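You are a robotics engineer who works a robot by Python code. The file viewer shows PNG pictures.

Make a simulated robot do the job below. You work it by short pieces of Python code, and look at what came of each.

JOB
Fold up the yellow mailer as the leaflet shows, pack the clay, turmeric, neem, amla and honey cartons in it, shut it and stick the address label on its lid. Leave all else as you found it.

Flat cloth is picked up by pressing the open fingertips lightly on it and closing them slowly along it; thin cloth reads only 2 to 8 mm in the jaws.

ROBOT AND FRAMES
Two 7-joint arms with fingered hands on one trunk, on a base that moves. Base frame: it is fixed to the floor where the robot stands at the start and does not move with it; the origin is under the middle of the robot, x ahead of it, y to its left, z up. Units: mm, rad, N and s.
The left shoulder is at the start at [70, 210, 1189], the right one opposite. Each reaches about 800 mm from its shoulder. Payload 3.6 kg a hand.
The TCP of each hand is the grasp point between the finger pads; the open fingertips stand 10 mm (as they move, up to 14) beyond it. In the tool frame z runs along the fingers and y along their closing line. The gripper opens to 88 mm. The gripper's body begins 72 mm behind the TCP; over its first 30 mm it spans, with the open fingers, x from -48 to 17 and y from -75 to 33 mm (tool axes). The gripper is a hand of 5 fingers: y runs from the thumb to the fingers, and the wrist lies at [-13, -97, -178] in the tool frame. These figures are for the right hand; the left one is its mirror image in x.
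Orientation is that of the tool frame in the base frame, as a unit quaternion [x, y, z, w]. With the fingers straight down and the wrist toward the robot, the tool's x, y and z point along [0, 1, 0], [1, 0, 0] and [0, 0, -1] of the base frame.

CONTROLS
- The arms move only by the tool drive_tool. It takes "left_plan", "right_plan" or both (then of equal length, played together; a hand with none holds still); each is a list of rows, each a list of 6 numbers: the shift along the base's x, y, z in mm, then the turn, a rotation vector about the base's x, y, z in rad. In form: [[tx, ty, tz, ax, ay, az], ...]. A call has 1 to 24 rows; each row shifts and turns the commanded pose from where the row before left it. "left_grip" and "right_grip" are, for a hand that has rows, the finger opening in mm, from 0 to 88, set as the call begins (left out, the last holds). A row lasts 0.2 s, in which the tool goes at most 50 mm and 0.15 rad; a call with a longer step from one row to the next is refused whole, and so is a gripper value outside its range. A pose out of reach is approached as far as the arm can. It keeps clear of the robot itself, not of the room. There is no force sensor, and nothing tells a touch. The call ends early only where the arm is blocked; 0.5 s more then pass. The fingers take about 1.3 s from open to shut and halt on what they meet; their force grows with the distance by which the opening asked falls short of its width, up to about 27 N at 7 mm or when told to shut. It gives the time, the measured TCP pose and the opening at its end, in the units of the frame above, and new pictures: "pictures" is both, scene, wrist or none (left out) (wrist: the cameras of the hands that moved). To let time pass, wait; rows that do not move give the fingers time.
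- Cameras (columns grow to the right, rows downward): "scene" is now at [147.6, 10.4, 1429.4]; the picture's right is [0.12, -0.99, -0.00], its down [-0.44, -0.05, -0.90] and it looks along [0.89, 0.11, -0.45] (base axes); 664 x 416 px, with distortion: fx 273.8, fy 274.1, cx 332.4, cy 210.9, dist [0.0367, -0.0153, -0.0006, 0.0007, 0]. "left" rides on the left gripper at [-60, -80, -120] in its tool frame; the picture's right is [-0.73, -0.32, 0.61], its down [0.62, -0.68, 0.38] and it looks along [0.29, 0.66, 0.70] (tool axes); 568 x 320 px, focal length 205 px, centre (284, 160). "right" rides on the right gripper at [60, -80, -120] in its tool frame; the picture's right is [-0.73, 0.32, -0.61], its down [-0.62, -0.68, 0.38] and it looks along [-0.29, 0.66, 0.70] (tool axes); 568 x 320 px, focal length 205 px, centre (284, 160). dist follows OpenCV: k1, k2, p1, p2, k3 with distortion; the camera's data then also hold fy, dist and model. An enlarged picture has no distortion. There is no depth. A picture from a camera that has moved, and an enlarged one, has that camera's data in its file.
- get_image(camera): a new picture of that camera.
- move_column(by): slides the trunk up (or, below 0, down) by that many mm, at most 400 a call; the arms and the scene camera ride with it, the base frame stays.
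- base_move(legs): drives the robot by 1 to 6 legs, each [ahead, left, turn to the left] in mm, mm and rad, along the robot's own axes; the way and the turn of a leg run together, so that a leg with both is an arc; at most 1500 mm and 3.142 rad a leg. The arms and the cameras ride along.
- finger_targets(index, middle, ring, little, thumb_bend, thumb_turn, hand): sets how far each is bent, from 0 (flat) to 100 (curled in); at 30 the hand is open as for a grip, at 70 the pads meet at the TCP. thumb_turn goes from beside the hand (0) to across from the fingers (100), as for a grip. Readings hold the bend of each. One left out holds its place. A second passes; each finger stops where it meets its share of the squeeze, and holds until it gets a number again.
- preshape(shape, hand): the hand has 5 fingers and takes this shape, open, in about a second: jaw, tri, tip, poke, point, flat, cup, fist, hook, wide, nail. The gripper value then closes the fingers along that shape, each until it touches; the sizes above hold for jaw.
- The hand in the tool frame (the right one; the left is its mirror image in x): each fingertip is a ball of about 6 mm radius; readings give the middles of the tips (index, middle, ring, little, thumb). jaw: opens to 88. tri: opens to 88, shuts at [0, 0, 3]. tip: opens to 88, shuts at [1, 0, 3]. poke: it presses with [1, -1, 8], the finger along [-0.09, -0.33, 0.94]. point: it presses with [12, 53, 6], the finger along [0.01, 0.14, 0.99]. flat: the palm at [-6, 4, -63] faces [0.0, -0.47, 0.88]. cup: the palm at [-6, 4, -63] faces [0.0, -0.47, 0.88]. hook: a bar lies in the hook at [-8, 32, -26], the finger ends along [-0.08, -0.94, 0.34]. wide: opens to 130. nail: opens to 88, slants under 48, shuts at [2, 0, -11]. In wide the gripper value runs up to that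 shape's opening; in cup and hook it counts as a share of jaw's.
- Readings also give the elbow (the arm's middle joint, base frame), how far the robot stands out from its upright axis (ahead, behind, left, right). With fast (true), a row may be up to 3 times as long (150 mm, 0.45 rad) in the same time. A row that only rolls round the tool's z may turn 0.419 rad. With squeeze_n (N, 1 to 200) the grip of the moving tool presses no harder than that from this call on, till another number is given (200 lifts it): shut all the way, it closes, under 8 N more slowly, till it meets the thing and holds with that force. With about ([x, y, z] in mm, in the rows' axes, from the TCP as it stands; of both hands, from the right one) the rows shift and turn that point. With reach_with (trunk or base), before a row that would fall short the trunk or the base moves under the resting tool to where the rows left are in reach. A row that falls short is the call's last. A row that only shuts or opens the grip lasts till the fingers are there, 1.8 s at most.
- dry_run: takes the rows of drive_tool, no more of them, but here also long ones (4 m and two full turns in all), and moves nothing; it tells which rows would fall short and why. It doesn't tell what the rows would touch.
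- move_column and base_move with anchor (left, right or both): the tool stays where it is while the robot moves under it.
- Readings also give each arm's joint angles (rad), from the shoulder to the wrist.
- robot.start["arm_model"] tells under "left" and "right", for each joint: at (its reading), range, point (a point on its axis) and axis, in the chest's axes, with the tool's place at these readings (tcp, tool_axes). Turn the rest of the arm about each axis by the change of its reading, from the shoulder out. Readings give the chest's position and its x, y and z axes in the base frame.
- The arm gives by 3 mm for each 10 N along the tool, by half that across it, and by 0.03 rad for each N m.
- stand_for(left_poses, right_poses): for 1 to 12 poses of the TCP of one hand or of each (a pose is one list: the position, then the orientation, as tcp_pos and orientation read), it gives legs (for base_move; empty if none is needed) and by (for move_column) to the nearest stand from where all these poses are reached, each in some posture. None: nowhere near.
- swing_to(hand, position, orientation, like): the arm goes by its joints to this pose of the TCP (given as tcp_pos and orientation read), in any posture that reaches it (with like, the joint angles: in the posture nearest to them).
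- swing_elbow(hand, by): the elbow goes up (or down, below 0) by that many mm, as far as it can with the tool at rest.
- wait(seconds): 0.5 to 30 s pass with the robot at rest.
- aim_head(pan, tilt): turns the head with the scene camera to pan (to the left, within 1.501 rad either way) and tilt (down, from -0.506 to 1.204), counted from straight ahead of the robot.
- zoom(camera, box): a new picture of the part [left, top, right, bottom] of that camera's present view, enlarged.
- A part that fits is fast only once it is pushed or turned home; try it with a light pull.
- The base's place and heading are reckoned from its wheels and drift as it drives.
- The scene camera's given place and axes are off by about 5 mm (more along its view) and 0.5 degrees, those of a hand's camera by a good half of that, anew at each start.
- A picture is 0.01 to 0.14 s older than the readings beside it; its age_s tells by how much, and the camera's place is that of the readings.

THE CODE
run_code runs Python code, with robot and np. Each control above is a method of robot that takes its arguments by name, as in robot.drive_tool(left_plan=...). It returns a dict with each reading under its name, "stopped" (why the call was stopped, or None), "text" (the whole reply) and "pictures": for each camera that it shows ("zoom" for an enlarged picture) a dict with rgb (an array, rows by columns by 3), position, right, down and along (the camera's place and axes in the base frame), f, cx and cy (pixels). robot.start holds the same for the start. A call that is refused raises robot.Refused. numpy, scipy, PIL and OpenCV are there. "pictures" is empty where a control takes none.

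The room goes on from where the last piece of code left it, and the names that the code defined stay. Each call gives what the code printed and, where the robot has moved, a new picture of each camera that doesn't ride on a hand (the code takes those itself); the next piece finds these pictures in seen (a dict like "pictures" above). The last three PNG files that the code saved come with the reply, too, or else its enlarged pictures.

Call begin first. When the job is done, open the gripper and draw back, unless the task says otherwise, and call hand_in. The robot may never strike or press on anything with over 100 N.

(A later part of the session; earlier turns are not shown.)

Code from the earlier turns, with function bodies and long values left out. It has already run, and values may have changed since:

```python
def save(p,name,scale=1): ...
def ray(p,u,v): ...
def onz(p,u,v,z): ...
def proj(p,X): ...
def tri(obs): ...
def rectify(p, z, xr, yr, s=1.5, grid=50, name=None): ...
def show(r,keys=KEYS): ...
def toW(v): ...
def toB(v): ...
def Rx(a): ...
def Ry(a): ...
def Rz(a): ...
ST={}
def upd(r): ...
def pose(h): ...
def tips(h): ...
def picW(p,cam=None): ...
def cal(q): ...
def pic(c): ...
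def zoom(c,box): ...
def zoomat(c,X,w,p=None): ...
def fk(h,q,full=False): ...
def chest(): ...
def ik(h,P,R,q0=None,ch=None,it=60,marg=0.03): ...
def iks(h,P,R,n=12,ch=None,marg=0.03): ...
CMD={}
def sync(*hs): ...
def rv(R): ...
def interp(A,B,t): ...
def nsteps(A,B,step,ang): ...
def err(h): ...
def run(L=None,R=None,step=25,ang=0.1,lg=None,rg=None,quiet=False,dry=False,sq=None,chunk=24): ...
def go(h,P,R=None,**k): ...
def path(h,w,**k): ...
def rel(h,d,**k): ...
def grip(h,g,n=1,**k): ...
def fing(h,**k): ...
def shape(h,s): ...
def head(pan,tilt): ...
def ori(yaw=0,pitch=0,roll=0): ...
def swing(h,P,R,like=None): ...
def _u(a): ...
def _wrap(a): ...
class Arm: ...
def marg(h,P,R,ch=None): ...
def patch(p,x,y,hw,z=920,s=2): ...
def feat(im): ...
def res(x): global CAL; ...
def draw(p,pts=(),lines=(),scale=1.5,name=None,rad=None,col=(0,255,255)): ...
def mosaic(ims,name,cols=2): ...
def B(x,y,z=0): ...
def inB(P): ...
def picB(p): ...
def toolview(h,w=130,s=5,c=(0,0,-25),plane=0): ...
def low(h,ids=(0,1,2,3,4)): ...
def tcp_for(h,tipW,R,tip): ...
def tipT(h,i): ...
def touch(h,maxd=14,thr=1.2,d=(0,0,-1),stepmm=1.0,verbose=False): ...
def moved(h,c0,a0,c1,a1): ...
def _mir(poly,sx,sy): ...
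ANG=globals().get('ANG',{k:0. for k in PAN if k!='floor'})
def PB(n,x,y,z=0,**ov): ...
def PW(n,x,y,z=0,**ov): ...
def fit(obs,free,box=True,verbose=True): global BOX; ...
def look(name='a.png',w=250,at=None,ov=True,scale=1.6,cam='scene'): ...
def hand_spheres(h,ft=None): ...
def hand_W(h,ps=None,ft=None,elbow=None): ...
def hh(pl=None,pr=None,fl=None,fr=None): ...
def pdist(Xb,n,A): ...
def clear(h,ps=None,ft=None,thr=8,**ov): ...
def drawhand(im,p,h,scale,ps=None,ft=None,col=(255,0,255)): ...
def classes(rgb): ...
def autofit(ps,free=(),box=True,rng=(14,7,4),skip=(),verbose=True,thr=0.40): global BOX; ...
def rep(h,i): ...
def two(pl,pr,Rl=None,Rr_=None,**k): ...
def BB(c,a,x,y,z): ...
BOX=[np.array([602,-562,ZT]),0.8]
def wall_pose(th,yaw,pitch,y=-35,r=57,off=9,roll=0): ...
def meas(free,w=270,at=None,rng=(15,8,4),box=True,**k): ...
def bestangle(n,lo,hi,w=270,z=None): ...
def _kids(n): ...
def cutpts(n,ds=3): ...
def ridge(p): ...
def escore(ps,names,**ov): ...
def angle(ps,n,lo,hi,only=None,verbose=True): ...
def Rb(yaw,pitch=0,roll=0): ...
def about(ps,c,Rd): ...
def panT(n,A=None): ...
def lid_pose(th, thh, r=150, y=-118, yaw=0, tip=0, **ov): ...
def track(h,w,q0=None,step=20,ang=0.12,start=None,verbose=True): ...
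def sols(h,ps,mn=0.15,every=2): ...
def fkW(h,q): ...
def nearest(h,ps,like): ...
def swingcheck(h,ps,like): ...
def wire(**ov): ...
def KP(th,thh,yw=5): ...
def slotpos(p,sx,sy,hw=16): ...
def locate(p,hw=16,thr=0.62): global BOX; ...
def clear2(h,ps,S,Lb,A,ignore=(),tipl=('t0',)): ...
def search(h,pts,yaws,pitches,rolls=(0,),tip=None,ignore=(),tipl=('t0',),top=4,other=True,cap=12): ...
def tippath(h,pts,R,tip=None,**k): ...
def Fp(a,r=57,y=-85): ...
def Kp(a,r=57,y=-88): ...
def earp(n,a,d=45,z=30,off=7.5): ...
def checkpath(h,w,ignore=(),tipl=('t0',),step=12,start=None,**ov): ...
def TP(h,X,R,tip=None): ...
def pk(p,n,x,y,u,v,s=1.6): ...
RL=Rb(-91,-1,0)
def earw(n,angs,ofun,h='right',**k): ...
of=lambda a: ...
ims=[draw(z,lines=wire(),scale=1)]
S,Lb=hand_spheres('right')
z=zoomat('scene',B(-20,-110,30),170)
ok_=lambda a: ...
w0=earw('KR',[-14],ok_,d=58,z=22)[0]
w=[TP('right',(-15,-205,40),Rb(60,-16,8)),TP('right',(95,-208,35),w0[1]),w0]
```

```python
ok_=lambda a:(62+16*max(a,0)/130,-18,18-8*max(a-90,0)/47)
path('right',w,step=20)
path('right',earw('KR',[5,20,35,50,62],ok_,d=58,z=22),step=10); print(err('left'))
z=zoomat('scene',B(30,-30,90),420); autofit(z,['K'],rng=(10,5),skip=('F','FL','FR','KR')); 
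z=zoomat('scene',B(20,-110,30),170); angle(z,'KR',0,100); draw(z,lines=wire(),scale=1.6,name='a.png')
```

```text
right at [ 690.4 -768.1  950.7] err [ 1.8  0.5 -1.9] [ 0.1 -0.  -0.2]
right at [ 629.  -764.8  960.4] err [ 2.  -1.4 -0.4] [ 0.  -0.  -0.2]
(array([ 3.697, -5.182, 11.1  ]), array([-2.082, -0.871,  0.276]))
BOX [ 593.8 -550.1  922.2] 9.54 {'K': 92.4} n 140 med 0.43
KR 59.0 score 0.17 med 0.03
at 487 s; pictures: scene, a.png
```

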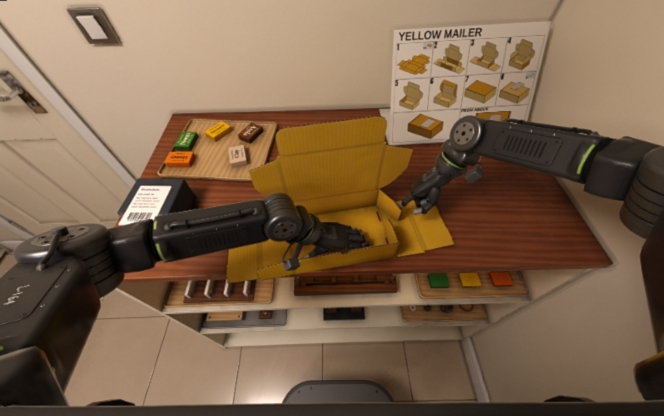

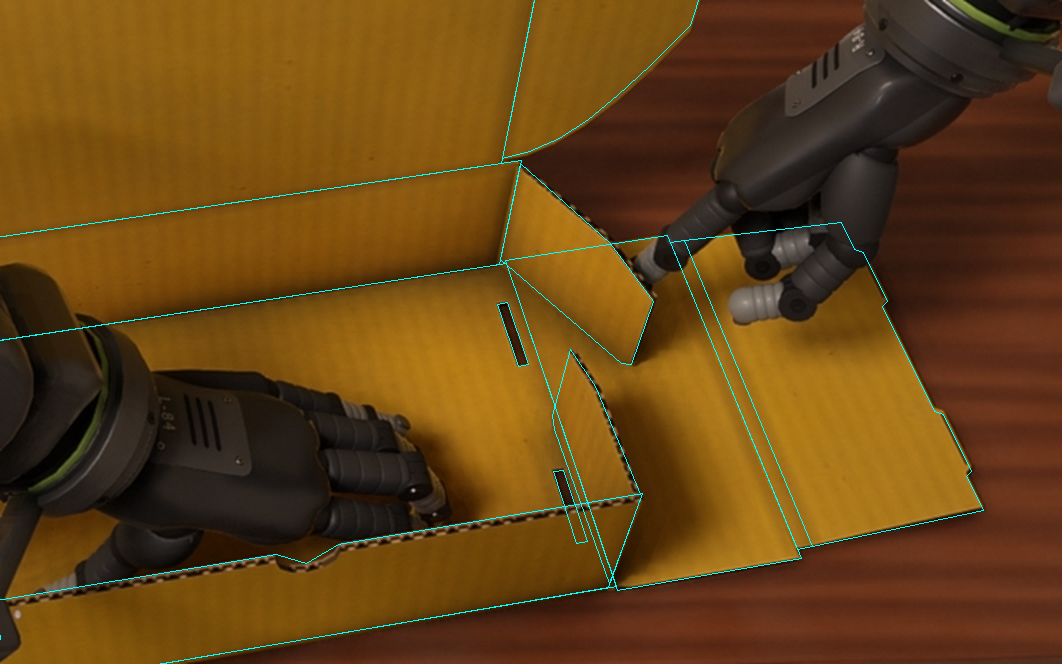

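```python
ANG['K']=90
ok_=lambda a:(62+8*max(a,0)/130,-18+8*max(a-60,0)/77,18-6*max(a-60,0)/77)
for a in(80,100,120,138): ps=earw('KR',[a],ok_,d=58,z=22)[0]; print(a,round(marg('right',*ps),2),clear('right',ps,KR=a),hh(pr=ps))
```

```text
80 0.46 {'KR': (0.4, 'f0')} (78.6, 't3', 't0')
100 0.49 {'KR': (0.1, 'f0')} (59.1, 't3', 't0')
120 0.51 {'KR': (0.2, 'f0')} (44.5, 't3', 't0')
138 0.54 {'FR': (-2.1, 't4'), 'KR': (0.7, 'f0'), 'DR': (6.1, 'palm')} (40.9, 't3', 't0')
at 487 s; pictures: none, as the robot has not moved
```

```python
ok_=lambda a:(62+13*max(a,0)/130,-18+7*max(a-60,0)/77,18-6*max(a-60,0)/77)
path('right',earw('KR',[80,95,110,125,138],ok_,d=58,z=22),step=10)
z=zoomat('scene',B(20,-110,30),170); angle(z,'KR',90,150); ims=[draw(z,lines=wire(),scale=1)]
w=earw('KR',[115,95,72],ok_,d=58,z=22); w.append((w[-1][0]+Rz(BOX[1])@[-25,-60,40],w[-1][1]))
path('right',w,step=14)
z=zoomat('scene',B(30,-30,90),420); autofit(z,['K'],rng=(10,5),skip=('F','FL','FR','KR')); 
z=zoomat('scene',B(20,-110,30),170); angle(z,'KR',60,150);angle(z,'FR',60,150); ims.append(draw(z,lines=wire(),scale=1))
mosaic(ims,'a.png')
```

```text
right at [ 625.9 -696.5  944.4] err [ 1.4 -0.3 -0.2] [ 0.3 -0.  -0.3]
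KR 140.0 score 0.14 med 0.05
right at [ 605.7 -818.3  994.2] err [ 2.7  0.7 -0.5] [ 0.4 -0.1  0.1]
BOX [ 593.7 -549.9  922.2] 9.56 {'K': 90.0} n 210 med 0.46
KR 93.0 score 0.16 med 0.04
FR 94.0 score 0.15 med 0.04
at 492 s; pictures: scene, a.png
```

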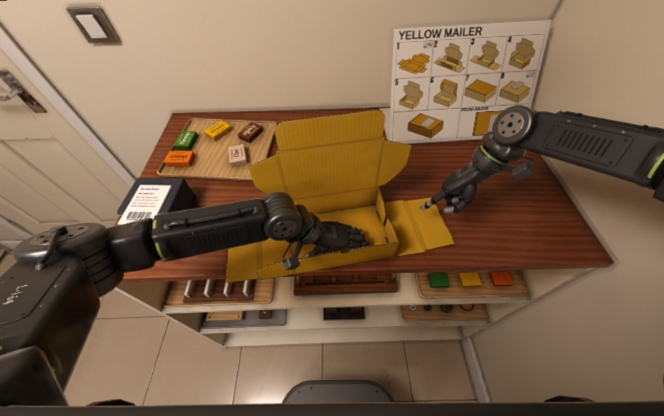

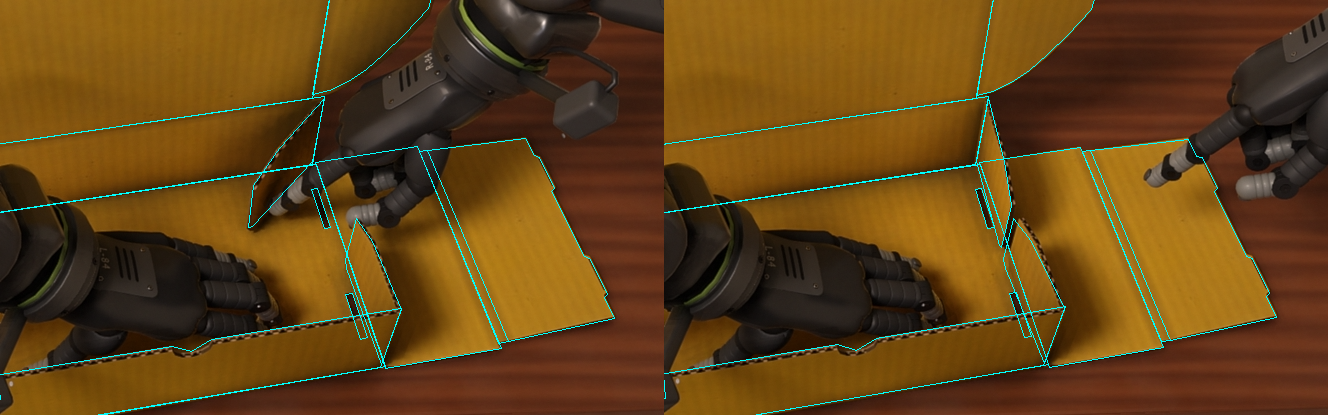

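```python
go('left',B(-55,22,-2),step=5); 
w=[(B(-40,22,15),CMD['left'][1]),(B(-40,30,120),CMD['left'][1]),(B(-60,260,130),Rb(-75,-10,0))]
checkpath('left',w[1:],start=w[0]); path('left',w,step=22)
w=[(B(-30,-230,130),Rb(80,-5,0))]; checkpath('right',w); path('right',w,step=20)
shape('right','wide'); shape('left','point'); fing('left',index=5); robot.wait(seconds=1); s=pic('scene')
print(ST['right_fingertips'],ST['left_fingertips'])
z=zoomat('scene',B(30,0,90),400); autofit(z,['K'],rng=(10,5),skip=('F','FL','FR','KR')); angle(z,'F',70,120,only=['F','FL']); draw(z,lines=wire(),scale=1.6,name='a.png')
Rr=Rb(90,-1,0)
w=[(B(-35,-18,120),Rr),(B(-35,-18,6),Rr)]; checkpath('right',w); track('right',w)
```

```text
left at [ 538.  -542.1  923.2] err [ 2.2 -4.8  3. ] [-1.3 -0.4 -0.1]
    ((21.5, 'F', 'f0'), 141, 0.54)
    ((60.3, 'F', 't0'), 167, 0.24)
left at [ 492.8 -305.3 1049.3] err [ 1.4 -1.8 -2.9] [-0.1  0.  -0.3]
    ((67.7, 'DR', 'palm'), 329, 0.34)
right at [ 604.7 -780.9 1051.5] err [ 2.4  0.8 -0.7] [ 0.   0.2 -0.1]
[[5.4, 69.8, -12.2], [-9.1, 71.2, -11.4], [-23.2, 72.1, -14.7], [-37.9, 63.7, -31.5], [1.2, -70.6, -13.4]] [[-8.7, 74.9, -13.9], [8.3, -6.5, -47.9], [20.7, -8.5, -53.5], [31.8, -7.8, -55.5], [-15.5, 26.4, -23.0]]
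BOX [ 593.7 -550.   922.2] 9.61 {'K': 89.9} n 237 med 0.47
F 89.0 score 0.14 med 0.05
    ((52.9, 'DR', 'f3'), 115, 0.46)
    ((10.2, 'floor', 't1'), 115, 0.63)
   [ 562. -574. 1042.] marg 0.37 jump 0.05 [ 1.34  0.67 -1.55  1.81  1.76 -0.99 -0.72]
   [ 562. -574.  928.] marg 0.45 jump 0.04 [ 1.1   0.6  -1.58  1.63  1.65 -0.87 -0.88]
at 505 s; pictures: scene, a.png
```

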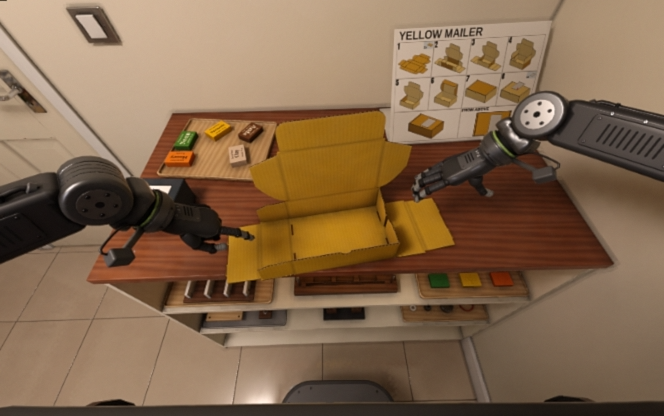

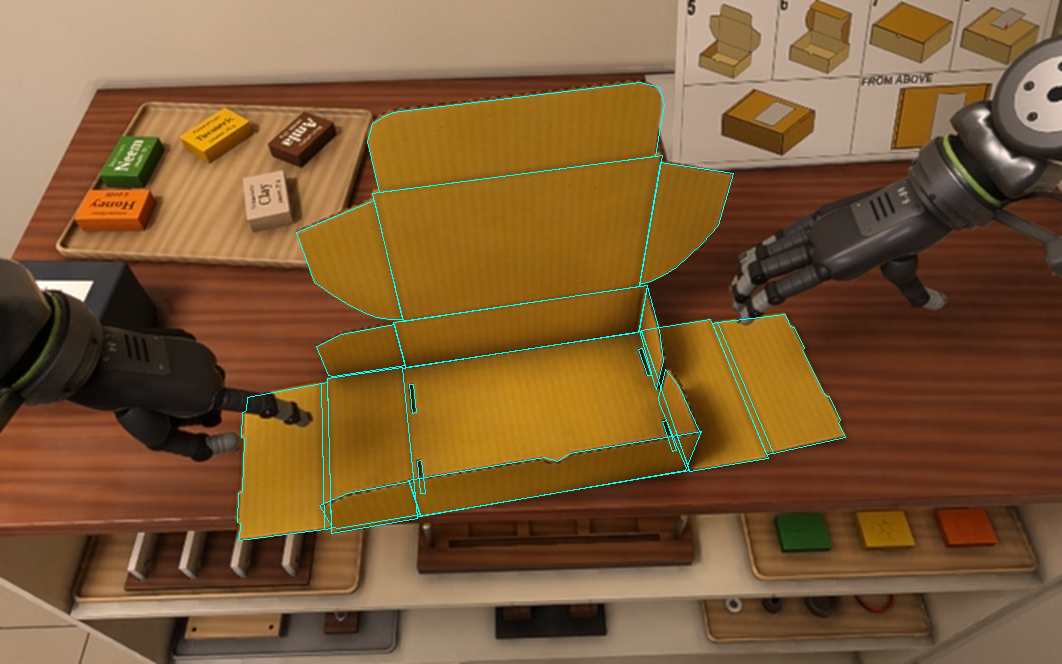

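```python
path('right',w,step=20); go('right',B(-42,-18,-10),step=4); go('right',B(-54,-18,-10),step=4); go('right',B(-54,-18,-18),step=3); print(low('right'),inB(tips('right')).round())
z=zoomat('scene',B(30,0,90),400); autofit(z,['K'],rng=(10,5),skip=('F','FL','FR','KR')); angle(z,'F',70,120,only=['F','FL'])
SL_,LbL=hand_spheres('left')
def eareval(n,ofun,angs,h='left',**k):
    out=[]
    for a in angs:
        ps=earw(n,[a],ofun,h=h,**k)[0]; out.append((a,round(float(marg(h,*ps)),2),clear2(h,ps,SL_,LbL,{**ANG,n:max(a,0)},(n,)),hh(pl=ps)[0]))
    print(out)
for y0 in(45,60): eareval('FL',lambda a:(-(y0+(85-y0)*a/130),-14,0),(-15,0,30,60,90,136),d=56,z=20)
okl=lambda a:(-(68+10*max(a,0)/130),-18+7*max(a-60,0)/77,-(18-6*max(a-60,0)/77))
ANG['FL']=91; eareval('KL',okl,(-14,0,30,60,90,120,136),d=58,z=22); ANG['FL']=0
```

```text
right at [ 563.2 -574.3  926.5] err [ 1.  -0.8 -1.7] [ 0.2  0.1 -0.2]
right at [ 557.7 -573.9  915.4] err [2.5 0.8 3.2] [ 1.2 -0.2 -0.6]
right at [ 548.  -574.5  914.2] err [4.6 2.3 2. ] [ 1.4 -0.1 -0.7]
right at [ 547.6 -574.7  913.9] err [4.2 2.  9.7] [ 1.8 -0.4 -0.7]
[-0.   1.   1.5 17.5 -1.2] [[-54.  54.   6.]
 [-40.  56.   7.]
 [-26.  55.   7.]
 [-11.  48.  23.]
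 [-51. -88.   5.]]
BOX [ 589.1 -549.6  922.2] 9.54 {'K': 89.3} n 215 med 0.47
F 89.0 score 0.14 med 0.05
[(-15, 0.01, (15.1, 'table', 't0'), 112.5), (0, 0.07, (4.5, 'FL', 'f0'), 111.3), (30, 0.2, (4.5, 'FL', 'f0'), 99.4), (60, 0.34, (4.6, 'FL', 'f0'), 80.0), (90, 0.46, (4.7, 'FL', 'f0'), 54.6), (136, 0.56, (5.0, 'FL', 'f0'), 10.7)]
[(-15, 0.09, (15.1, 'table', 't0'), 112.4), (0, 0.15, (4.6, 'FL', 'f0'), 111.3), (30, 0.28, (4.5, 'FL', 'f0'), 99.4), (60, 0.41, (4.6, 'FL', 'f0'), 80.0), (90, 0.5, (4.7, 'FL', 'f0'), 54.6), (136, 0.56, (5.0, 'FL', 'f0'), 10.7)]
[(-14, 0.49, (17.2, 'table', 't0'), 149.8), (0, 0.51, (9.5, 'KL', 'f0'), 144.1), (30, 0.5, (9.1, 'KL', 'f0'), 125.1), (60, 0.52, (7.5, 'KL', 'f0'), 98.7), (90, 0.55, (5.6, 'KL', 'f0'), 68.5), (120, 0.59, (4.2, 'KL', 'f0'), 42.9), (136, 0.61, (-6.6, 'DL', 'palm'), 37.7)]
at 513 s; pictures: scene, 551_zoom.png
```

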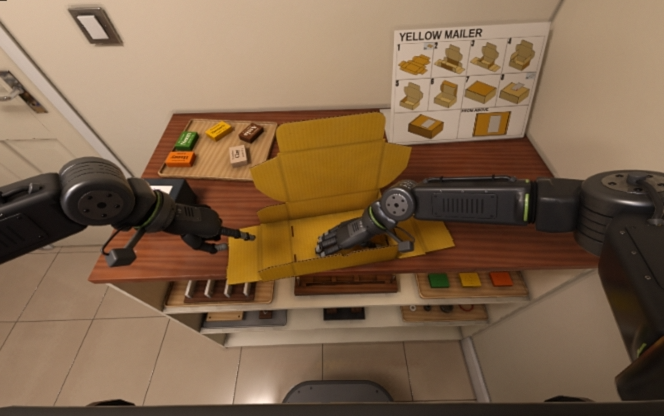

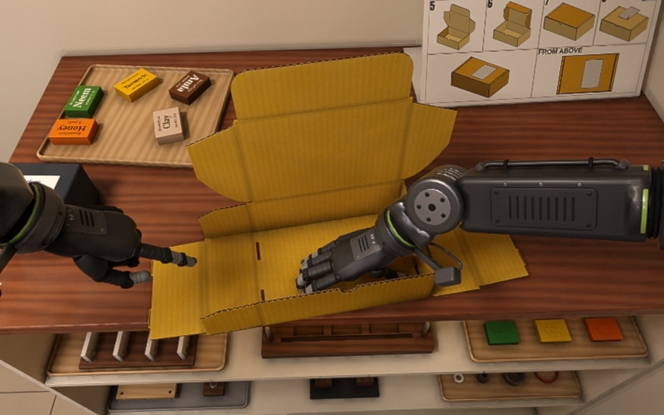

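```python
ofl=lambda a:(-(70+15*max(a,0)/130),-8,0)
eareval('FL',ofl,(-15,0,30,60,90,136),d=56,z=22)
w0=earw('FL',[-14],ofl,h='left',d=56,z=22)[0]
w=[TP('left',(-70,225,45),Rb(-76,-8,0)),TP('left',(-100,210,28),w0[1]),w0]
m=checkpath('left',w); track('left',w)
if m>3:
    path('left',w,step=20)
    path('left',earw('FL',[5,20,35,50,62],ofl,h='left',d=56,z=22),step=10); print(err('right'))
    z=zoomat('scene',B(30,0,90),400); autofit(z,['K'],rng=(10,5),skip=('F','FL','FR','KR')); angle(z,'F',70,120,only=['F'])
    z=zoomat('scene',B(-20,110,30),170); angle(z,'FL',0,100); draw(z,lines=wire(),scale=1.6,name='a.png')
```

```text
[(-15, 0.19, (17.1, 'table', 't0'), 112.7), (0, 0.24, (5.2, 'FL', 'f0'), 111.6), (30, 0.35, (5.7, 'FL', 'f0'), 99.6), (60, 0.46, (6.1, 'FL', 'f0'), 80.1), (90, 0.53, (6.3, 'FL', 'f0'), 54.7), (136, 0.56, (6.0, 'FL', 'f0'), 10.7)]
    ((26.7, 'FL', 't0'), 146, 0.24)
    ((23.5, 'table', 't0'), 153, 0.2)
    ((14.5, 'FL', 'f0'), 113, 0.19)
   [ 460. -264.  962.] marg 0.25 jump 0.18 [ 0.61  1.47 -1.16  2.19  1.44 -0.74 -0.55]
   [ 425. -287.  945.] marg 0.20 jump 0.18 [ 0.13  1.46 -0.8   2.31  1.13 -0.68 -0.22]
   [ 434. -328.  939.] marg 0.19 jump 0.08 [ 0.06  1.23 -0.66  2.32  0.99 -0.91 -0.16]
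left at [ 435.5 -329.7  937. ] err [ 1.1 -1.6 -1.7] [-0.4  0.  -0.1]
left at [ 513.3 -333.9  937.1] err [ 0.5 -0.8 -2.8] [-0.5  0.3 -0.2]
(array([ 4.26 ,  4.386, 10.7  ]), array([ 2.085, -0.497, -0.584]))
BOX [ 588.9 -549.7  922.2] 9.62 {'K': 89.2} n 206 med 0.37
F 92.0 score 0.15 med 0.03
FL 71.0 score 0.18 med 0.04
at 520 s; pictures: scene, a.png
```

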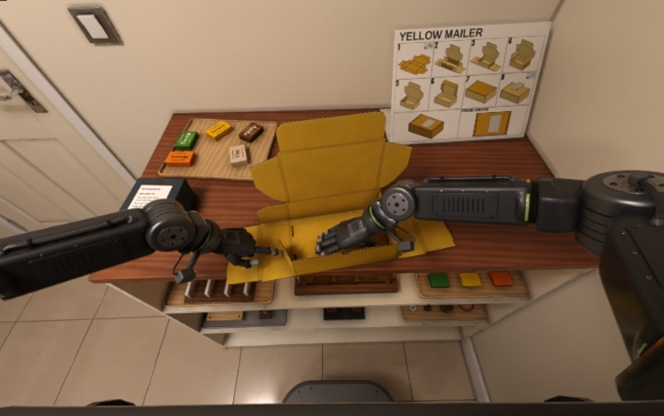

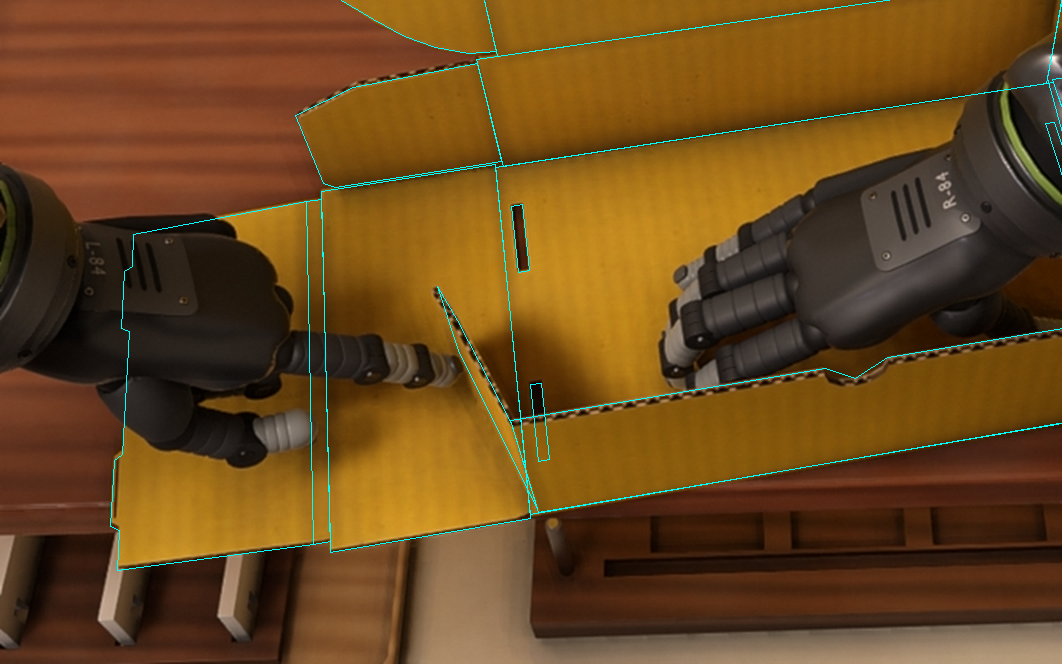

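```python
path('left',earw('FL',[80,95,110,120,128],ofl,h='left',d=56,z=22),step=10)
z=zoomat('scene',B(-20,110,30),170); angle(z,'F',80,110,only=['F']); angle(z,'FL',90,150); ims=[draw(z,lines=wire(),scale=1)]
path('left',earw('FL',[110,90,66],ofl,h='left',d=56,z=22),step=12)
z=zoomat('scene',B(-20,110,30),170); angle(z,'F',80,110,only=['F']); angle(z,'FL',60,150); ims.append(draw(z,lines=wire(),scale=1))
okl=lambda a:(-(66+9*max(a,0)/130),-16+7*max(a-60,0)/77,-(14-4*max(a-60,0)/77))
eareval('KL',okl,(-14,0,30,60,90,120,134),d=56,z=22)
w0=earw('KL',[-16],okl,h='left',d=56,z=22)[0]
w=[TP('left',(-15,205,40),Rb(-70,-12,-8)),TP('left',(98,208,35),w0[1]),w0]
m=checkpath('left',w); print([x[0].round() for x in w], tips('left')[0])
mosaic(ims,'a.png')
```

```text
left at [ 533.3 -391.   935.7] err [ 1.9  0.4 -1.6] [-0.2  0.  -0.5]
F 91.0 score 0.23 med 0.02
FL 138.0 score 0.14 med 0.05
left at [ 527.7 -335.8  936.1] err [ 1.2 -1.  -2.5] [-0.4 -0.1 -0.7]
F 91.0 score 0.23 med 0.02
FL 92.0 score 0.21 med 0.04
[(-14, 0.53, (12.4, 'table', 't0'), 146.2), (0, 0.55, (12.6, 'table', 't0'), 140.6), (30, 0.57, (11.5, 'SL', 't0'), 122.0), (60, 0.57, (11.9, 'SL', 't0'), 96.2), (90, 0.62, (9.2, 'KL', 'f0'), 67.0), (120, 0.66, (1.5, 'KL', 'f0'), 42.8), (134, 0.67, (-1.8, 'KL', 'f0'), 38.3)]
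    ((20.3, 'SL', 't0'), 83, 0.52)
    ((13.7, 'KL', 't0'), 139, 0.5)
    ((15.8, 'KL', 't0'), 147, 0.51)
[array([ 518., -274.,  958.]), array([ 621., -254.,  957.]), array([ 630., -294.,  943.])] [ 535.603 -414.845  943.596]
at 524 s; pictures: scene, a.png
```

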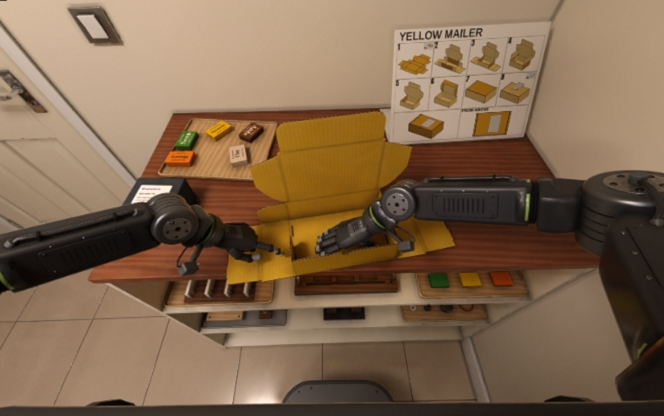

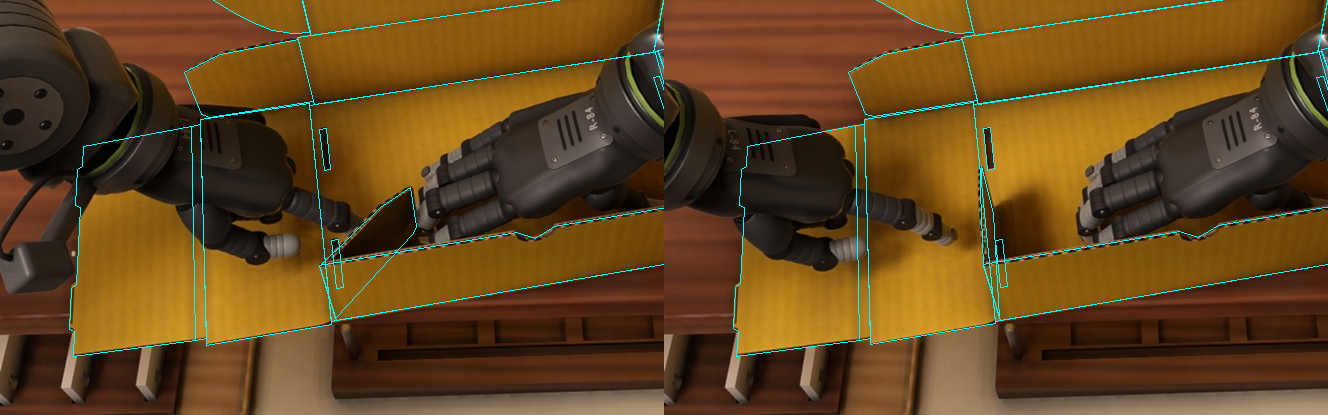

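```python
path('left',w,step=20)
path('left',earw('KL',[5,20,35,50,62],okl,h='left',d=56,z=23),step=10)
z=zoomat('scene',B(30,0,90),400); autofit(z,['K'],rng=(10,5),skip=('F','FL','FR','KR','KL'))
z=zoomat('scene',B(20,110,30),170); a62=angle(z,'KL',20,100); ims=[draw(z,lines=wire(),scale=1)]
if 50<a62<80:
    ANG['K']=90; top=136-max(0,a62-62)
    path('left',earw('KL',[80,95,110,122,top],okl,h='left',d=56,z=23),step=10)
    z=zoomat('scene',B(20,110,30),170); angle(z,'KL',90,150); ims.append(draw(z,lines=wire(),scale=1))
    w=earw('KL',[115,95,68],okl,h='left',d=56,z=23); w.append((w[-1][0]+Rz(BOX[1])@[-25,50,50],w[-1][1]))
    path('left',w,step=14)
    z=zoomat('scene',B(30,0,90),400); autofit(z,['K'],rng=(10,5),skip=('F','FL','FR','KR','KL')); ims.append(draw(z,lines=wire(),scale=1))
    z=zoomat('scene',B(20,110,30),170); angle(z,'KL',60,150);angle(z,'FL',60,150); ims.append(draw(z,lines=wire(),scale=1))
mosaic(ims,'a.png')
```

```text
left at [ 630.8 -295.2  942.4] err [ 1.2 -1.1 -0.8] [-0.2 -0.  -0.3]
left at [ 571.5 -323.1  944. ] err [ 0.7 -1.  -1. ] [-0.3 -0.   0.1]
BOX [ 588.8 -549.6  922.2] 9.67 {'K': 90.9} n 200 med 0.34
KL 97.0 score 0.16 med 0.03
at 530 s; pictures: scene, a.png
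```

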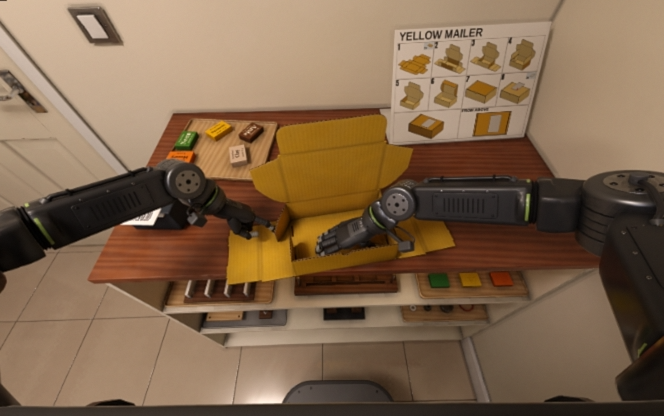

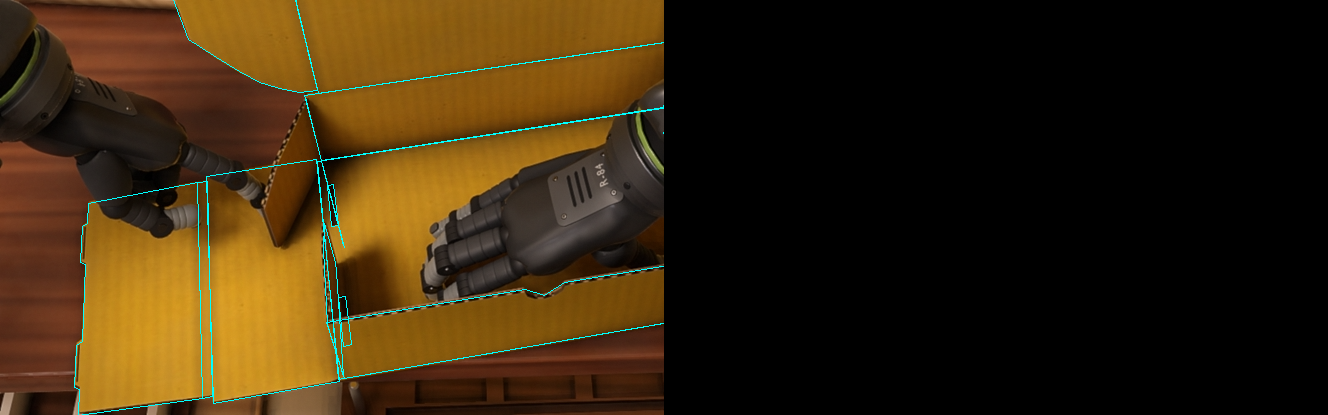

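```python
angle(z,'KL',30,80); ANG['K']=90; ims=[]
path('left',earw('KL',[80,95,110,122,135],okl,h='left',d=56,z=23),step=10)
z=zoomat('scene',B(20,110,30),170); angle(z,'KL',115,150); ims.append(draw(z,lines=wire(),scale=1))
w=earw('KL',[115,95,68],okl,h='left',d=56,z=23); w.append((w[-1][0]+Rz(BOX[1])@[-25,50,50],w[-1][1]))
path('left',w,step=14)
z=zoomat('scene',B(30,0,90),400); autofit(z,['K'],rng=(10,5),skip=('F','FL','FR','KR','KL'))
z=zoomat('scene',B(20,110,30),170); angle(z,'KL',60,150);angle(z,'FL',60,150); ims.append(draw(z,lines=wire(),scale=1))
mosaic(ims,'a.png')
```

```text
KL 64.0 score 0.14 med 0.02
left at [ 593.4 -389.4  936.4] err [ 0.1 -1.5 -1.6] [-0.3  0.1 -0.3]
KL 137.0 score 0.17 med 0.07
left at [ 539.8 -285.1  993.5] err [ 0.4 -1.4 -1.4] [-0.3 -0.  -0.4]
BOX [ 588.9 -549.5  922.2] 9.62 {'K': 89.0} n 215 med 0.46
KL 91.0 score 0.12 med 0.03
FL 93.0 score 0.15 med 0.04
at 535 s; pictures: scene, a.png
```

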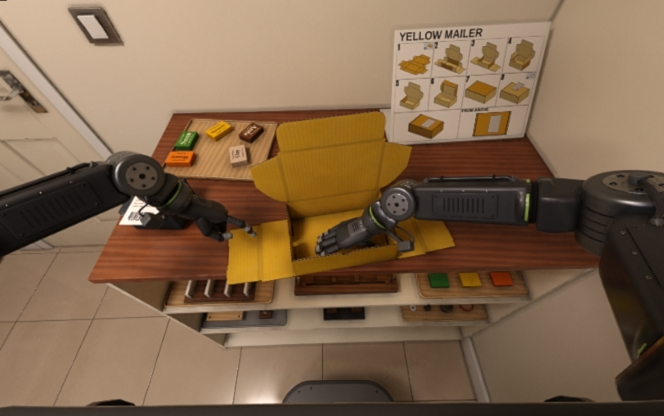

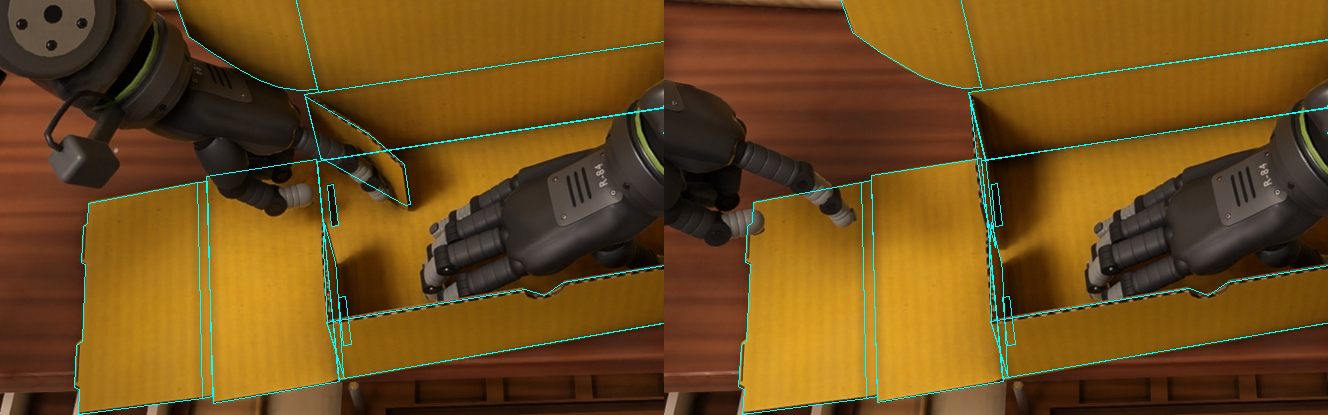

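```python
go('right',B(-54,-18,-6),step=5); go('right',B(-35,-18,22),step=8)
shape('right','jaw'); grip('right',76,quiet=True); robot.wait(seconds=0.5); s=pic('scene'); print(ST['right_fingertips'])
Rr=Rb(90,-1,0)
w=[(B(-15,-45,22),Rr)]; checkpath('right',w); path('right',w,step=12); go('right',B(-15,-45,11),step=5); go('right',B(-15,-45,2),step=3); print(low('right'),inB(tips('right')).round())
z=zoomat('scene',B(30,0,90),400); autofit(z,['K'],rng=(10,5),skip=('F','FL','FR','KR','KL'))
z=zoomat('scene',B(-60,220,0),110); rectify(z,920.7,(440,560),(-420,-240),4,10,'a.png')
```

```text
right at [ 541.1 -572.8  919.9] err [2.5 3.5 3.7] [ 1.8 -0.2 -0.6]
right at [ 559.3 -572.9  942.3] err [ 1.9  0.2 -1.9] [ 0.  -0.1 -0.2]
[[5.1, 43.5, 3.1], [-8.7, 43.7, 2.7], [-22.9, 45.2, 0.4], [-36.0, 43.9, -14.2], [-0.2, -44.6, 1.9]]
    ((12.1, 'floor', 't0'), 154, 0.67)
right at [ 584.4 -596.4  942. ] err [ 2.8 -0.  -2.2] [ 0.  -0.1 -0.2]
right at [ 582.9 -596.2  933.3] err [1.3 0.3 0.1] [ 0.2 -0.  -0.2]
right at [ 584.  -595.5  930.9] err [2.4 0.9 6.7] [ 1.4 -0.2 -0.4]
[-0.2  1.1  2.8 17.5  0.5] [[-17.  -1.   6.]
 [ -3.  -2.   7.]
 [ 11.   1.   9.]
 [ 24.  -1.  23.]
 [-13. -89.   7.]]
BOX [ 588.6 -549.8  922.2] 9.67 {'K': 89.0} n 213 med 0.43
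at 543 s; pictures: scene, a.png
```

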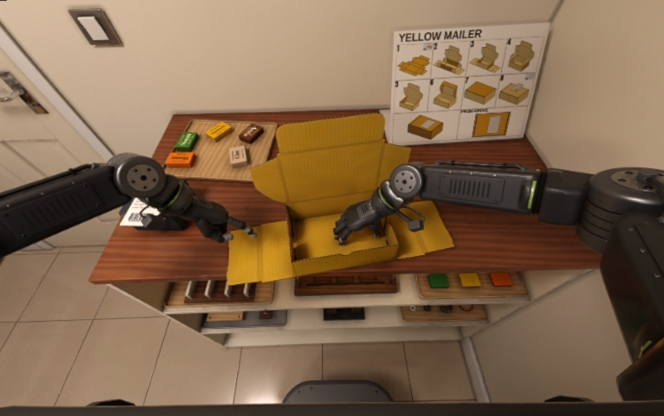

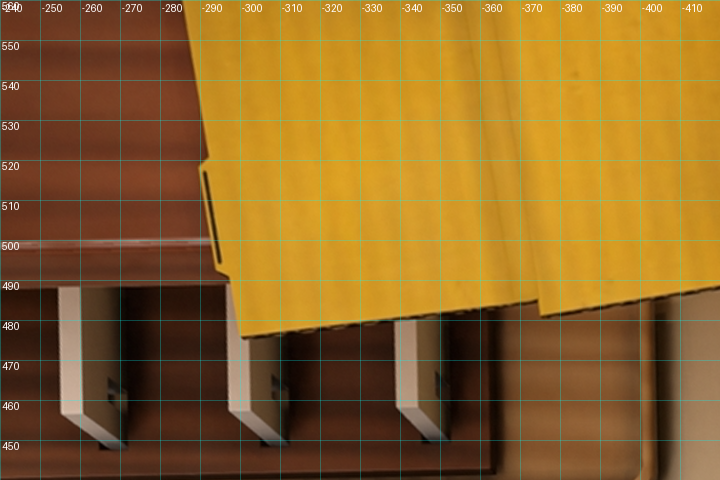

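```python
Rl=ori(-42,24,0); tl=tipT('left',0); print(tl, Rl@tl)
def TW(h,X,R): return (np.array(X,float)-R@tipT(h,0),R)
w=[TW('left',(470,-310,990),Rl),TW('left',(452,-290,950),Rl),TW('left',(452,-290,905),Rl),TW('left',(487.5,-322,905),Rl)]
checkpath('left',w); track('left',w)
X0=inB([487.5,-322,905]); print(X0)
arc=[(0,X0[0],-52,24),(12,X0[0],-52,24),(25,-52,-58,22),(40,-40,-66,20),(55,-28,-75,17),(70,-15,-82,14),(85,-8,-85,12),(92,-8,-85,12)]
w2=[TP('left',PB('IL',x,243,-8,SL=a),Rb(yw,pi,0)) for a,x,yw,pi in arc]
for (a,*_),ps in zip(arc,w2): print(a,inB(ps[0]+ps[1]@tl).round(),round(marg('left',*ps),2),clear('left',ps,SL=a),hh(pl=ps))
track('left',w2,start=w[-1])
```

```text
[-23.6  72.7 -16.9] [ 28.456 -57.379  45.009]
    ((44.4, 'table', 'f1'), 179, 0.36)
    ((4.4, 'table', 'f1'), 251, 0.41)
    ((-40.6, 'table', 'f1'), 272, 0.57)
    ((-40.6, 'table', 'f1'), 232, 0.67)
   [ 442. -253.  945.] marg 0.06 jump 1.22 [ 1.23  1.65 -2.26  2.13  1.03  0.33 -0.12]
   [ 424. -233.  905.] marg 0.05 jump 1.01 [-0.01  1.56 -1.16  1.98  1.02  0.5  -0.14]
   [ 424. -233.  860.] marg 0.58 jump 0.42 [-0.44  1.36 -0.68  1.83  0.72  0.43  0.06]
   [ 459. -265.  860.] marg 0.67 jump 0.12 [-0.2   1.29 -0.82  1.85  0.73  0.29  0.06]
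[-61.399 241.577 -17.2  ]
0 [-61. 243.  -8.] 0.64 {'IL': (-5.3, 't0')} (232.1, 't0', 'f1')
12 [-61. 242.  18.] 0.55 {'IL': (-6.2, 't0')} (228.7, 't0', 'f1')
25 [-52. 235.  45.] 0.51 {'IL': (-4.8, 't0')} (218.2, 't0', 'f1')
40 [-40. 219.  74.] 0.51 {'IL': (-5.8, 'f0')} (202.7, 't0', 'f1')
55 [-28. 196.  97.] 0.55 {'IL': (-2.3, 'f0')} (183.9, 't0', 'f1')
70 [-15. 169. 114.] 0.6 {'IL': (0.7, 'f0')} (162.3, 't0', 'f1')
85 [ -8. 137. 123.] 0.62 {'IL': (2.0, 't0')} (138.5, 't0', 'f1')
92 [ -8. 122. 125.] 0.61 {'IL': (2.0, 't0')} (126.7, 't0', 'f1')
   [ 459. -263.  869.] marg 0.64 jump 1.54 [ 0.71  1.37 -1.86  1.87  1.2   0.47 -0.27]
   [ 459. -264.  895.] marg 0.55 jump 0.07 [ 0.84  1.44 -1.95  1.96  1.22  0.43 -0.28]
   [ 475. -266.  925.] marg 0.22 jump 0.28 [ 1.35  1.47 -2.34  2.    0.89  0.31  0.07]
   [ 497. -276.  955.] marg 0.07 jump 0.61 [ 1.36  1.48 -2.16  2.   -0.04  0.27  1.01]
   [ 522. -292.  982.] marg 0.38 jump 0.23 [ 1.52  1.39 -2.17  1.96 -0.53  0.39  1.53]
   [ 548. -316. 1002.] marg 0.46 jump 0.14 [ 1.52  1.28 -2.05  1.91 -0.74  0.52  1.78]
   [ 563. -344. 1014.] marg 0.57 jump 0.10 [ 1.49  1.19 -1.95  1.9  -0.89  0.56  1.96]
   [ 566. -359. 1015.] marg 0.61 jump 0.08 [ 1.46  1.16 -1.91  1.91 -0.95  0.54  2.04]
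at 543 s; pictures: none, as the robot has not moved
```

```python
shape('left','point'); fing('left',index=3); robot.wait(seconds=0.7); s=pic('scene'); print(ST['left_fingertips'],ST['left_joint angles'])
def edgeclear(h,ps):
    X,Lb=hand_W(h,ps); ex=498+(-260-X[:,1])*0.015; dx=np.maximum(ex-X[:,0],0); dz=np.maximum(X[:,2]-920.7,0); d=np.hypot(dx,dz)-X[:,3]; i=d.argmin(); return round(float(d[i]),1),str(Lb[i])
for yw in(-25,-35,-45):
    Rl=ori(yw,22,0); ps=TW('left',(487.5,-322,905),Rl); print(yw,edgeclear('left',ps),round(marg('left',*ps),2),clear('left',ps,thr=12))
```

```text
[[-8.7, 80.8, -18.6], [8.3, -6.4, -48.7], [20.7, -8.5, -53.5], [30.7, -8.6, -55.9], [-15.0, 26.5, -21.7]] [1.154, 1.171, -1.471, 1.841, 1.707, -1.072, -0.414]
-25 (5.4, 't0') 0.47 {'IL': (-1.7, 'f0')}
-35 (5.4, 't0') 0.55 {'IL': (-2.3, 'f0')}
-45 (5.4, 't0') 0.65 {'IL': (-4.2, 'f0')}
at 547 s; pictures: scene
```

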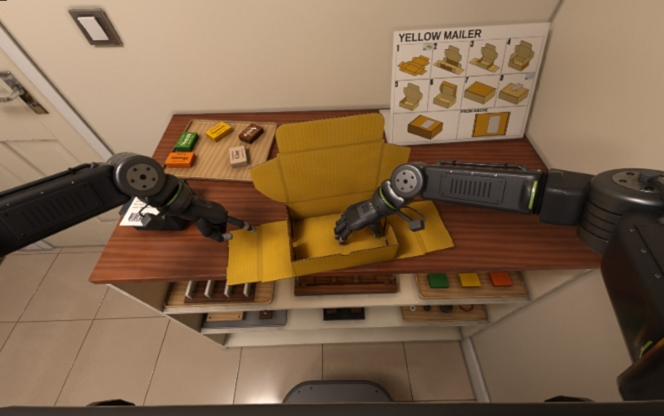

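```python
Rl=ori(-42,23,0)
w=[TW('left',(490,-320,1000),ori(-55,5,0)),TW('left',(452,-295,965),Rl),TW('left',(452,-292,899),Rl),TW('left',(487,-322,899),Rl)]
cur=CMD['left']
for p_ in w:
    print(min(edgeclear('left',interp(cur,p_,t)) for t in np.linspace(0,1,8)),clear('left',p_)); cur=p_
path('left',w,step=15,ang=0.08); print(ST['left_joint angles'],tips('left')[0])
ims=[draw(zoomat('scene',B(-60,220,0),150),lines=wire(),scale=1)]
arc=[(0,-61,-52,23),(12,-61,-52,23),(25,-54,-58,22),(40,-42,-66,20),(55,-28,-75,17),(70,-15,-82,14),(85,-8,-85,12),(92,-8,-85,12)]
w2=[TP('left',PB('IL',x,243,-10,SL=a),Rb(yw,pi,0)) for a,x,yw,pi in arc]
path('left',w2[:4],step=9,ang=0.06); print(ST['left_joint angles'],err('right'))
ANG['SL']=40; z=zoomat('scene',B(0,150,40),220); angle(z,'SL',15,60,only=['SL']); angle(z,'PL',-10,30,only=['IL']); ims.append(draw(z,lines=wire(),scale=1)); mosaic(ims,'a.png')
```

```text
(66.3, 't0') {}
(58.0, 't0') {}
(40.5, 't0') {}
(5.9, 't0') {'IL': (1.8, 'f0')}
STOPPED None ['left hand out of reach, approached as far as the arm can: row 11 (row 11: joint 3, 5 at its end (1 is at the shoulder); short by 13.0 mm and 0.07 rad)']
left [ 426.429 -246.749  938.   ] (array([-16.521,  23.881,  87.692]), array([ 4.955,  4.186, -4.893]))
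Traceback (most recent call last):
  File "code92", line 7, in <module>
    path('left',w,step=15,ang=0.08); print(ST['left_joint angles'],tips('left')[0])
    ~~~~^^^^^^^^^^^^^^^^^^^^^^^^^^^
RuntimeError: stopped
at 550 s; pictures: scene
```

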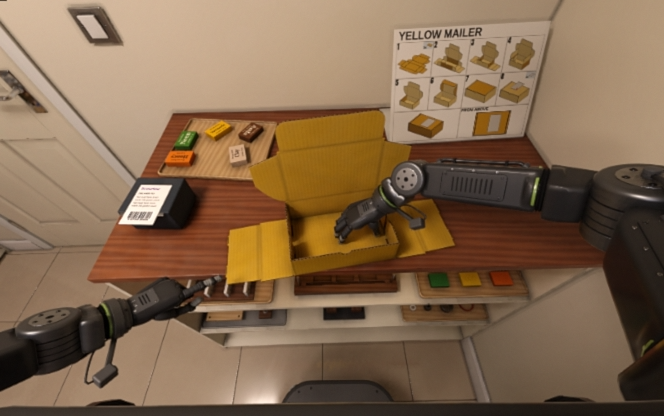

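```python
print(ST['left_joint angles'],toW(ST['left_elbow']))
arc=[(0,-61,-52,23),(12,-61,-52,23),(25,-54,-58,22),(40,-42,-66,20),(55,-28,-75,17),(70,-15,-82,14),(85,-8,-85,12),(92,-8,-85,12)]
w2=[TP('left',PB('IL',x,243,-10,SL=a),Rb(yw,pi,0)) for a,x,yw,pi in arc]
for p_ in (w[1],w[3],w2[3],w2[-1]): sols('left',p_,0.25,3); print()
```

```text
[1.644, 1.766, -2.545, 2.164, 2.882, -0.148, -2.059] [ 151.651  -26.291 1280.5  ]
   [ 0.86  1.62 -2.03  2.09  1.09  0.45 -0.23] 0.42 [ 190.  -21. 1292.]
   [-0.74  0.35  0.51  2.09 -1.57  1.02  1.86] 0.39 [  20. -209. 1082.]
   [-0.85  0.55  0.42  2.09 -1.44  0.79  1.84] 0.31 [  18. -158. 1119.]
   [-0.74  0.35  0.51  2.09  1.57 -1.02 -1.29] 0.39 [  20. -209. 1082.]
   [-0.85  0.55  0.42  2.09  1.7  -0.79 -1.3 ] 0.31 [  18. -158. 1119.]

   [-0.52  0.19  0.43  1.87 -1.75  1.09  1.73] 0.33 [  67. -261. 1035.]
   [-0.59  0.38  0.28  1.87 -1.61  0.87  1.76] 0.54 [  58. -208. 1059.]
   [-0.64  0.58  0.14  1.87 -1.46  0.66  1.75] 0.51 [  63. -158. 1087.]
   [-0.66  0.79 -0.01  1.87 -1.23  0.45  1.66] 0.5 [  81. -112. 1119.]
   [-0.62  0.99 -0.19  1.87 -0.76  0.26  1.32] 0.53 [ 113.  -76. 1151.]
   [-0.48  1.18 -0.49  1.87  0.29  0.21  0.4 ] 0.64 [ 155.  -50. 1183.]
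   [ 0.01  1.33 -1.11  1.87  1.04  0.35 -0.23] 0.64 [ 204.  -37. 1211.]
   [ 0.88  1.32 -2.13  1.87  1.35  0.55 -0.41] 0.44 [ 258.  -38. 1234.]
   [-0.49  0.12  0.47  1.87  1.35 -1.16 -1.42] 0.26 [  73. -278. 1029.]
   [-0.57  0.31  0.33  1.87  1.48 -0.95 -1.39] 0.47 [  59. -226. 1050.]
   [-0.63  0.51  0.19  1.87  1.63 -0.73 -1.38] 0.53 [  59. -174. 1077.]
   [-0.65  0.72  0.05  1.87  1.82 -0.52 -1.44] 0.5 [  74. -127. 1108.]
   [-0.64  0.92 -0.13  1.87  2.17 -0.32 -1.66] 0.51 [ 101.  -87. 1141.]

   [-0.42  0.57  0.3   2.05 -1.65  1.16  2.06] 0.25 [ 114. -155. 1066.]
   [-0.49  0.79  0.2   2.05 -1.53  0.93  2.07] 0.47 [ 117. -108. 1107.]
   [-0.54  1.    0.1   2.05 -1.37  0.7   2.03] 0.47 [ 132.  -69. 1154.]
   [-0.55  1.22 -0.03  2.05 -1.14  0.49  1.9 ] 0.47 [ 159.  -41. 1203.]
   [-0.39  1.44 -0.34  2.05 -0.67  0.3   1.54] 0.47 [ 197.  -26. 1251.]
   [-0.42  0.57  0.3   2.05  1.49 -1.16 -1.08] 0.25 [ 114. -155. 1066.]
   [-0.49  0.79  0.2   2.05  1.61 -0.93 -1.07] 0.47 [ 117. -108. 1107.]
   [-0.54  1.    0.1   2.05  1.77 -0.7  -1.11] 0.47 [ 132.  -69. 1154.]
   [-0.55  1.22 -0.03  2.05  2.   -0.49 -1.24] 0.47 [ 159.  -41. 1203.]
   [-0.39  1.44 -0.34  2.05  2.47 -0.3  -1.61] 0.39 [ 197.  -26. 1251.]

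   [ 0.36  1.01 -0.54  1.96 -1.5   1.03  2.3 ] 0.38 [ 277.  -77. 1154.]
   [ 0.68  1.17 -0.98  1.96 -1.33  0.81  2.26] 0.55 [ 293.  -56. 1208.]
   [ 1.25  1.22 -1.66  1.96 -1.1   0.6   2.14] 0.55 [ 315.  -51. 1264.]
   [ 1.76  1.14 -2.29  1.96 -0.72  0.43  1.86] 0.28 [ 341.  -60. 1319.]
   [ 0.3   0.95 -0.44  1.96  1.6  -1.11 -0.83] 0.31 [ 273.  -87. 1137.]
   [ 0.55  1.12 -0.81  1.96  1.75 -0.89 -0.86] 0.53 [ 287.  -62. 1190.]
   [ 1.04  1.22 -1.41  1.96  1.95 -0.67 -0.95] 0.55 [ 307.  -51. 1246.]
   [ 1.62  1.18 -2.11  1.96  2.27 -0.48 -1.16] 0.46 [ 332.  -55. 1301.]
at 550 s; pictures: none, as the robot has not moved
```

```python
ps=TW('left',(440,-285,1000),ori(-45,15,0))
q1=swingcheck('left',ps,[-0.6,0.75,0.2,2.15,1.6,-0.85,-1.15])
q0=np.array(ST['left_joint angles'])
print([edgeclear('left',fkW('left',q0+(q1-q0)*t)[0]) for t in np.linspace(0,1,9)])
print([fkW('left',q0+(q1-q0)*t)[0][0].round() for t in np.linspace(0,1,6)])
```

```text
[-0.94  0.65  0.58  2.25  1.59 -0.9  -1.04] marg 0.21 bbox [ -29. -513.  960.] [ 489.   23. 1336.] other 154 {}
[(60.6, 't0'), (76.2, 'f2'), (88.7, 'f2'), (105.0, 'f2'), (120.8, 'f2'), (129.3, 'f2'), (122.2, 'f2'), (103.1, 'f2'), (92.5, 't0')]
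[array([ 424., -245.,  939.]), array([ 444., -316.,  970.]), array([ 438., -412.,  997.]), array([ 441., -455., 1023.]), array([ 454., -396., 1011.]), array([ 396., -229.,  963.])]
at 550 s; pictures: none, as the robot has not moved
```

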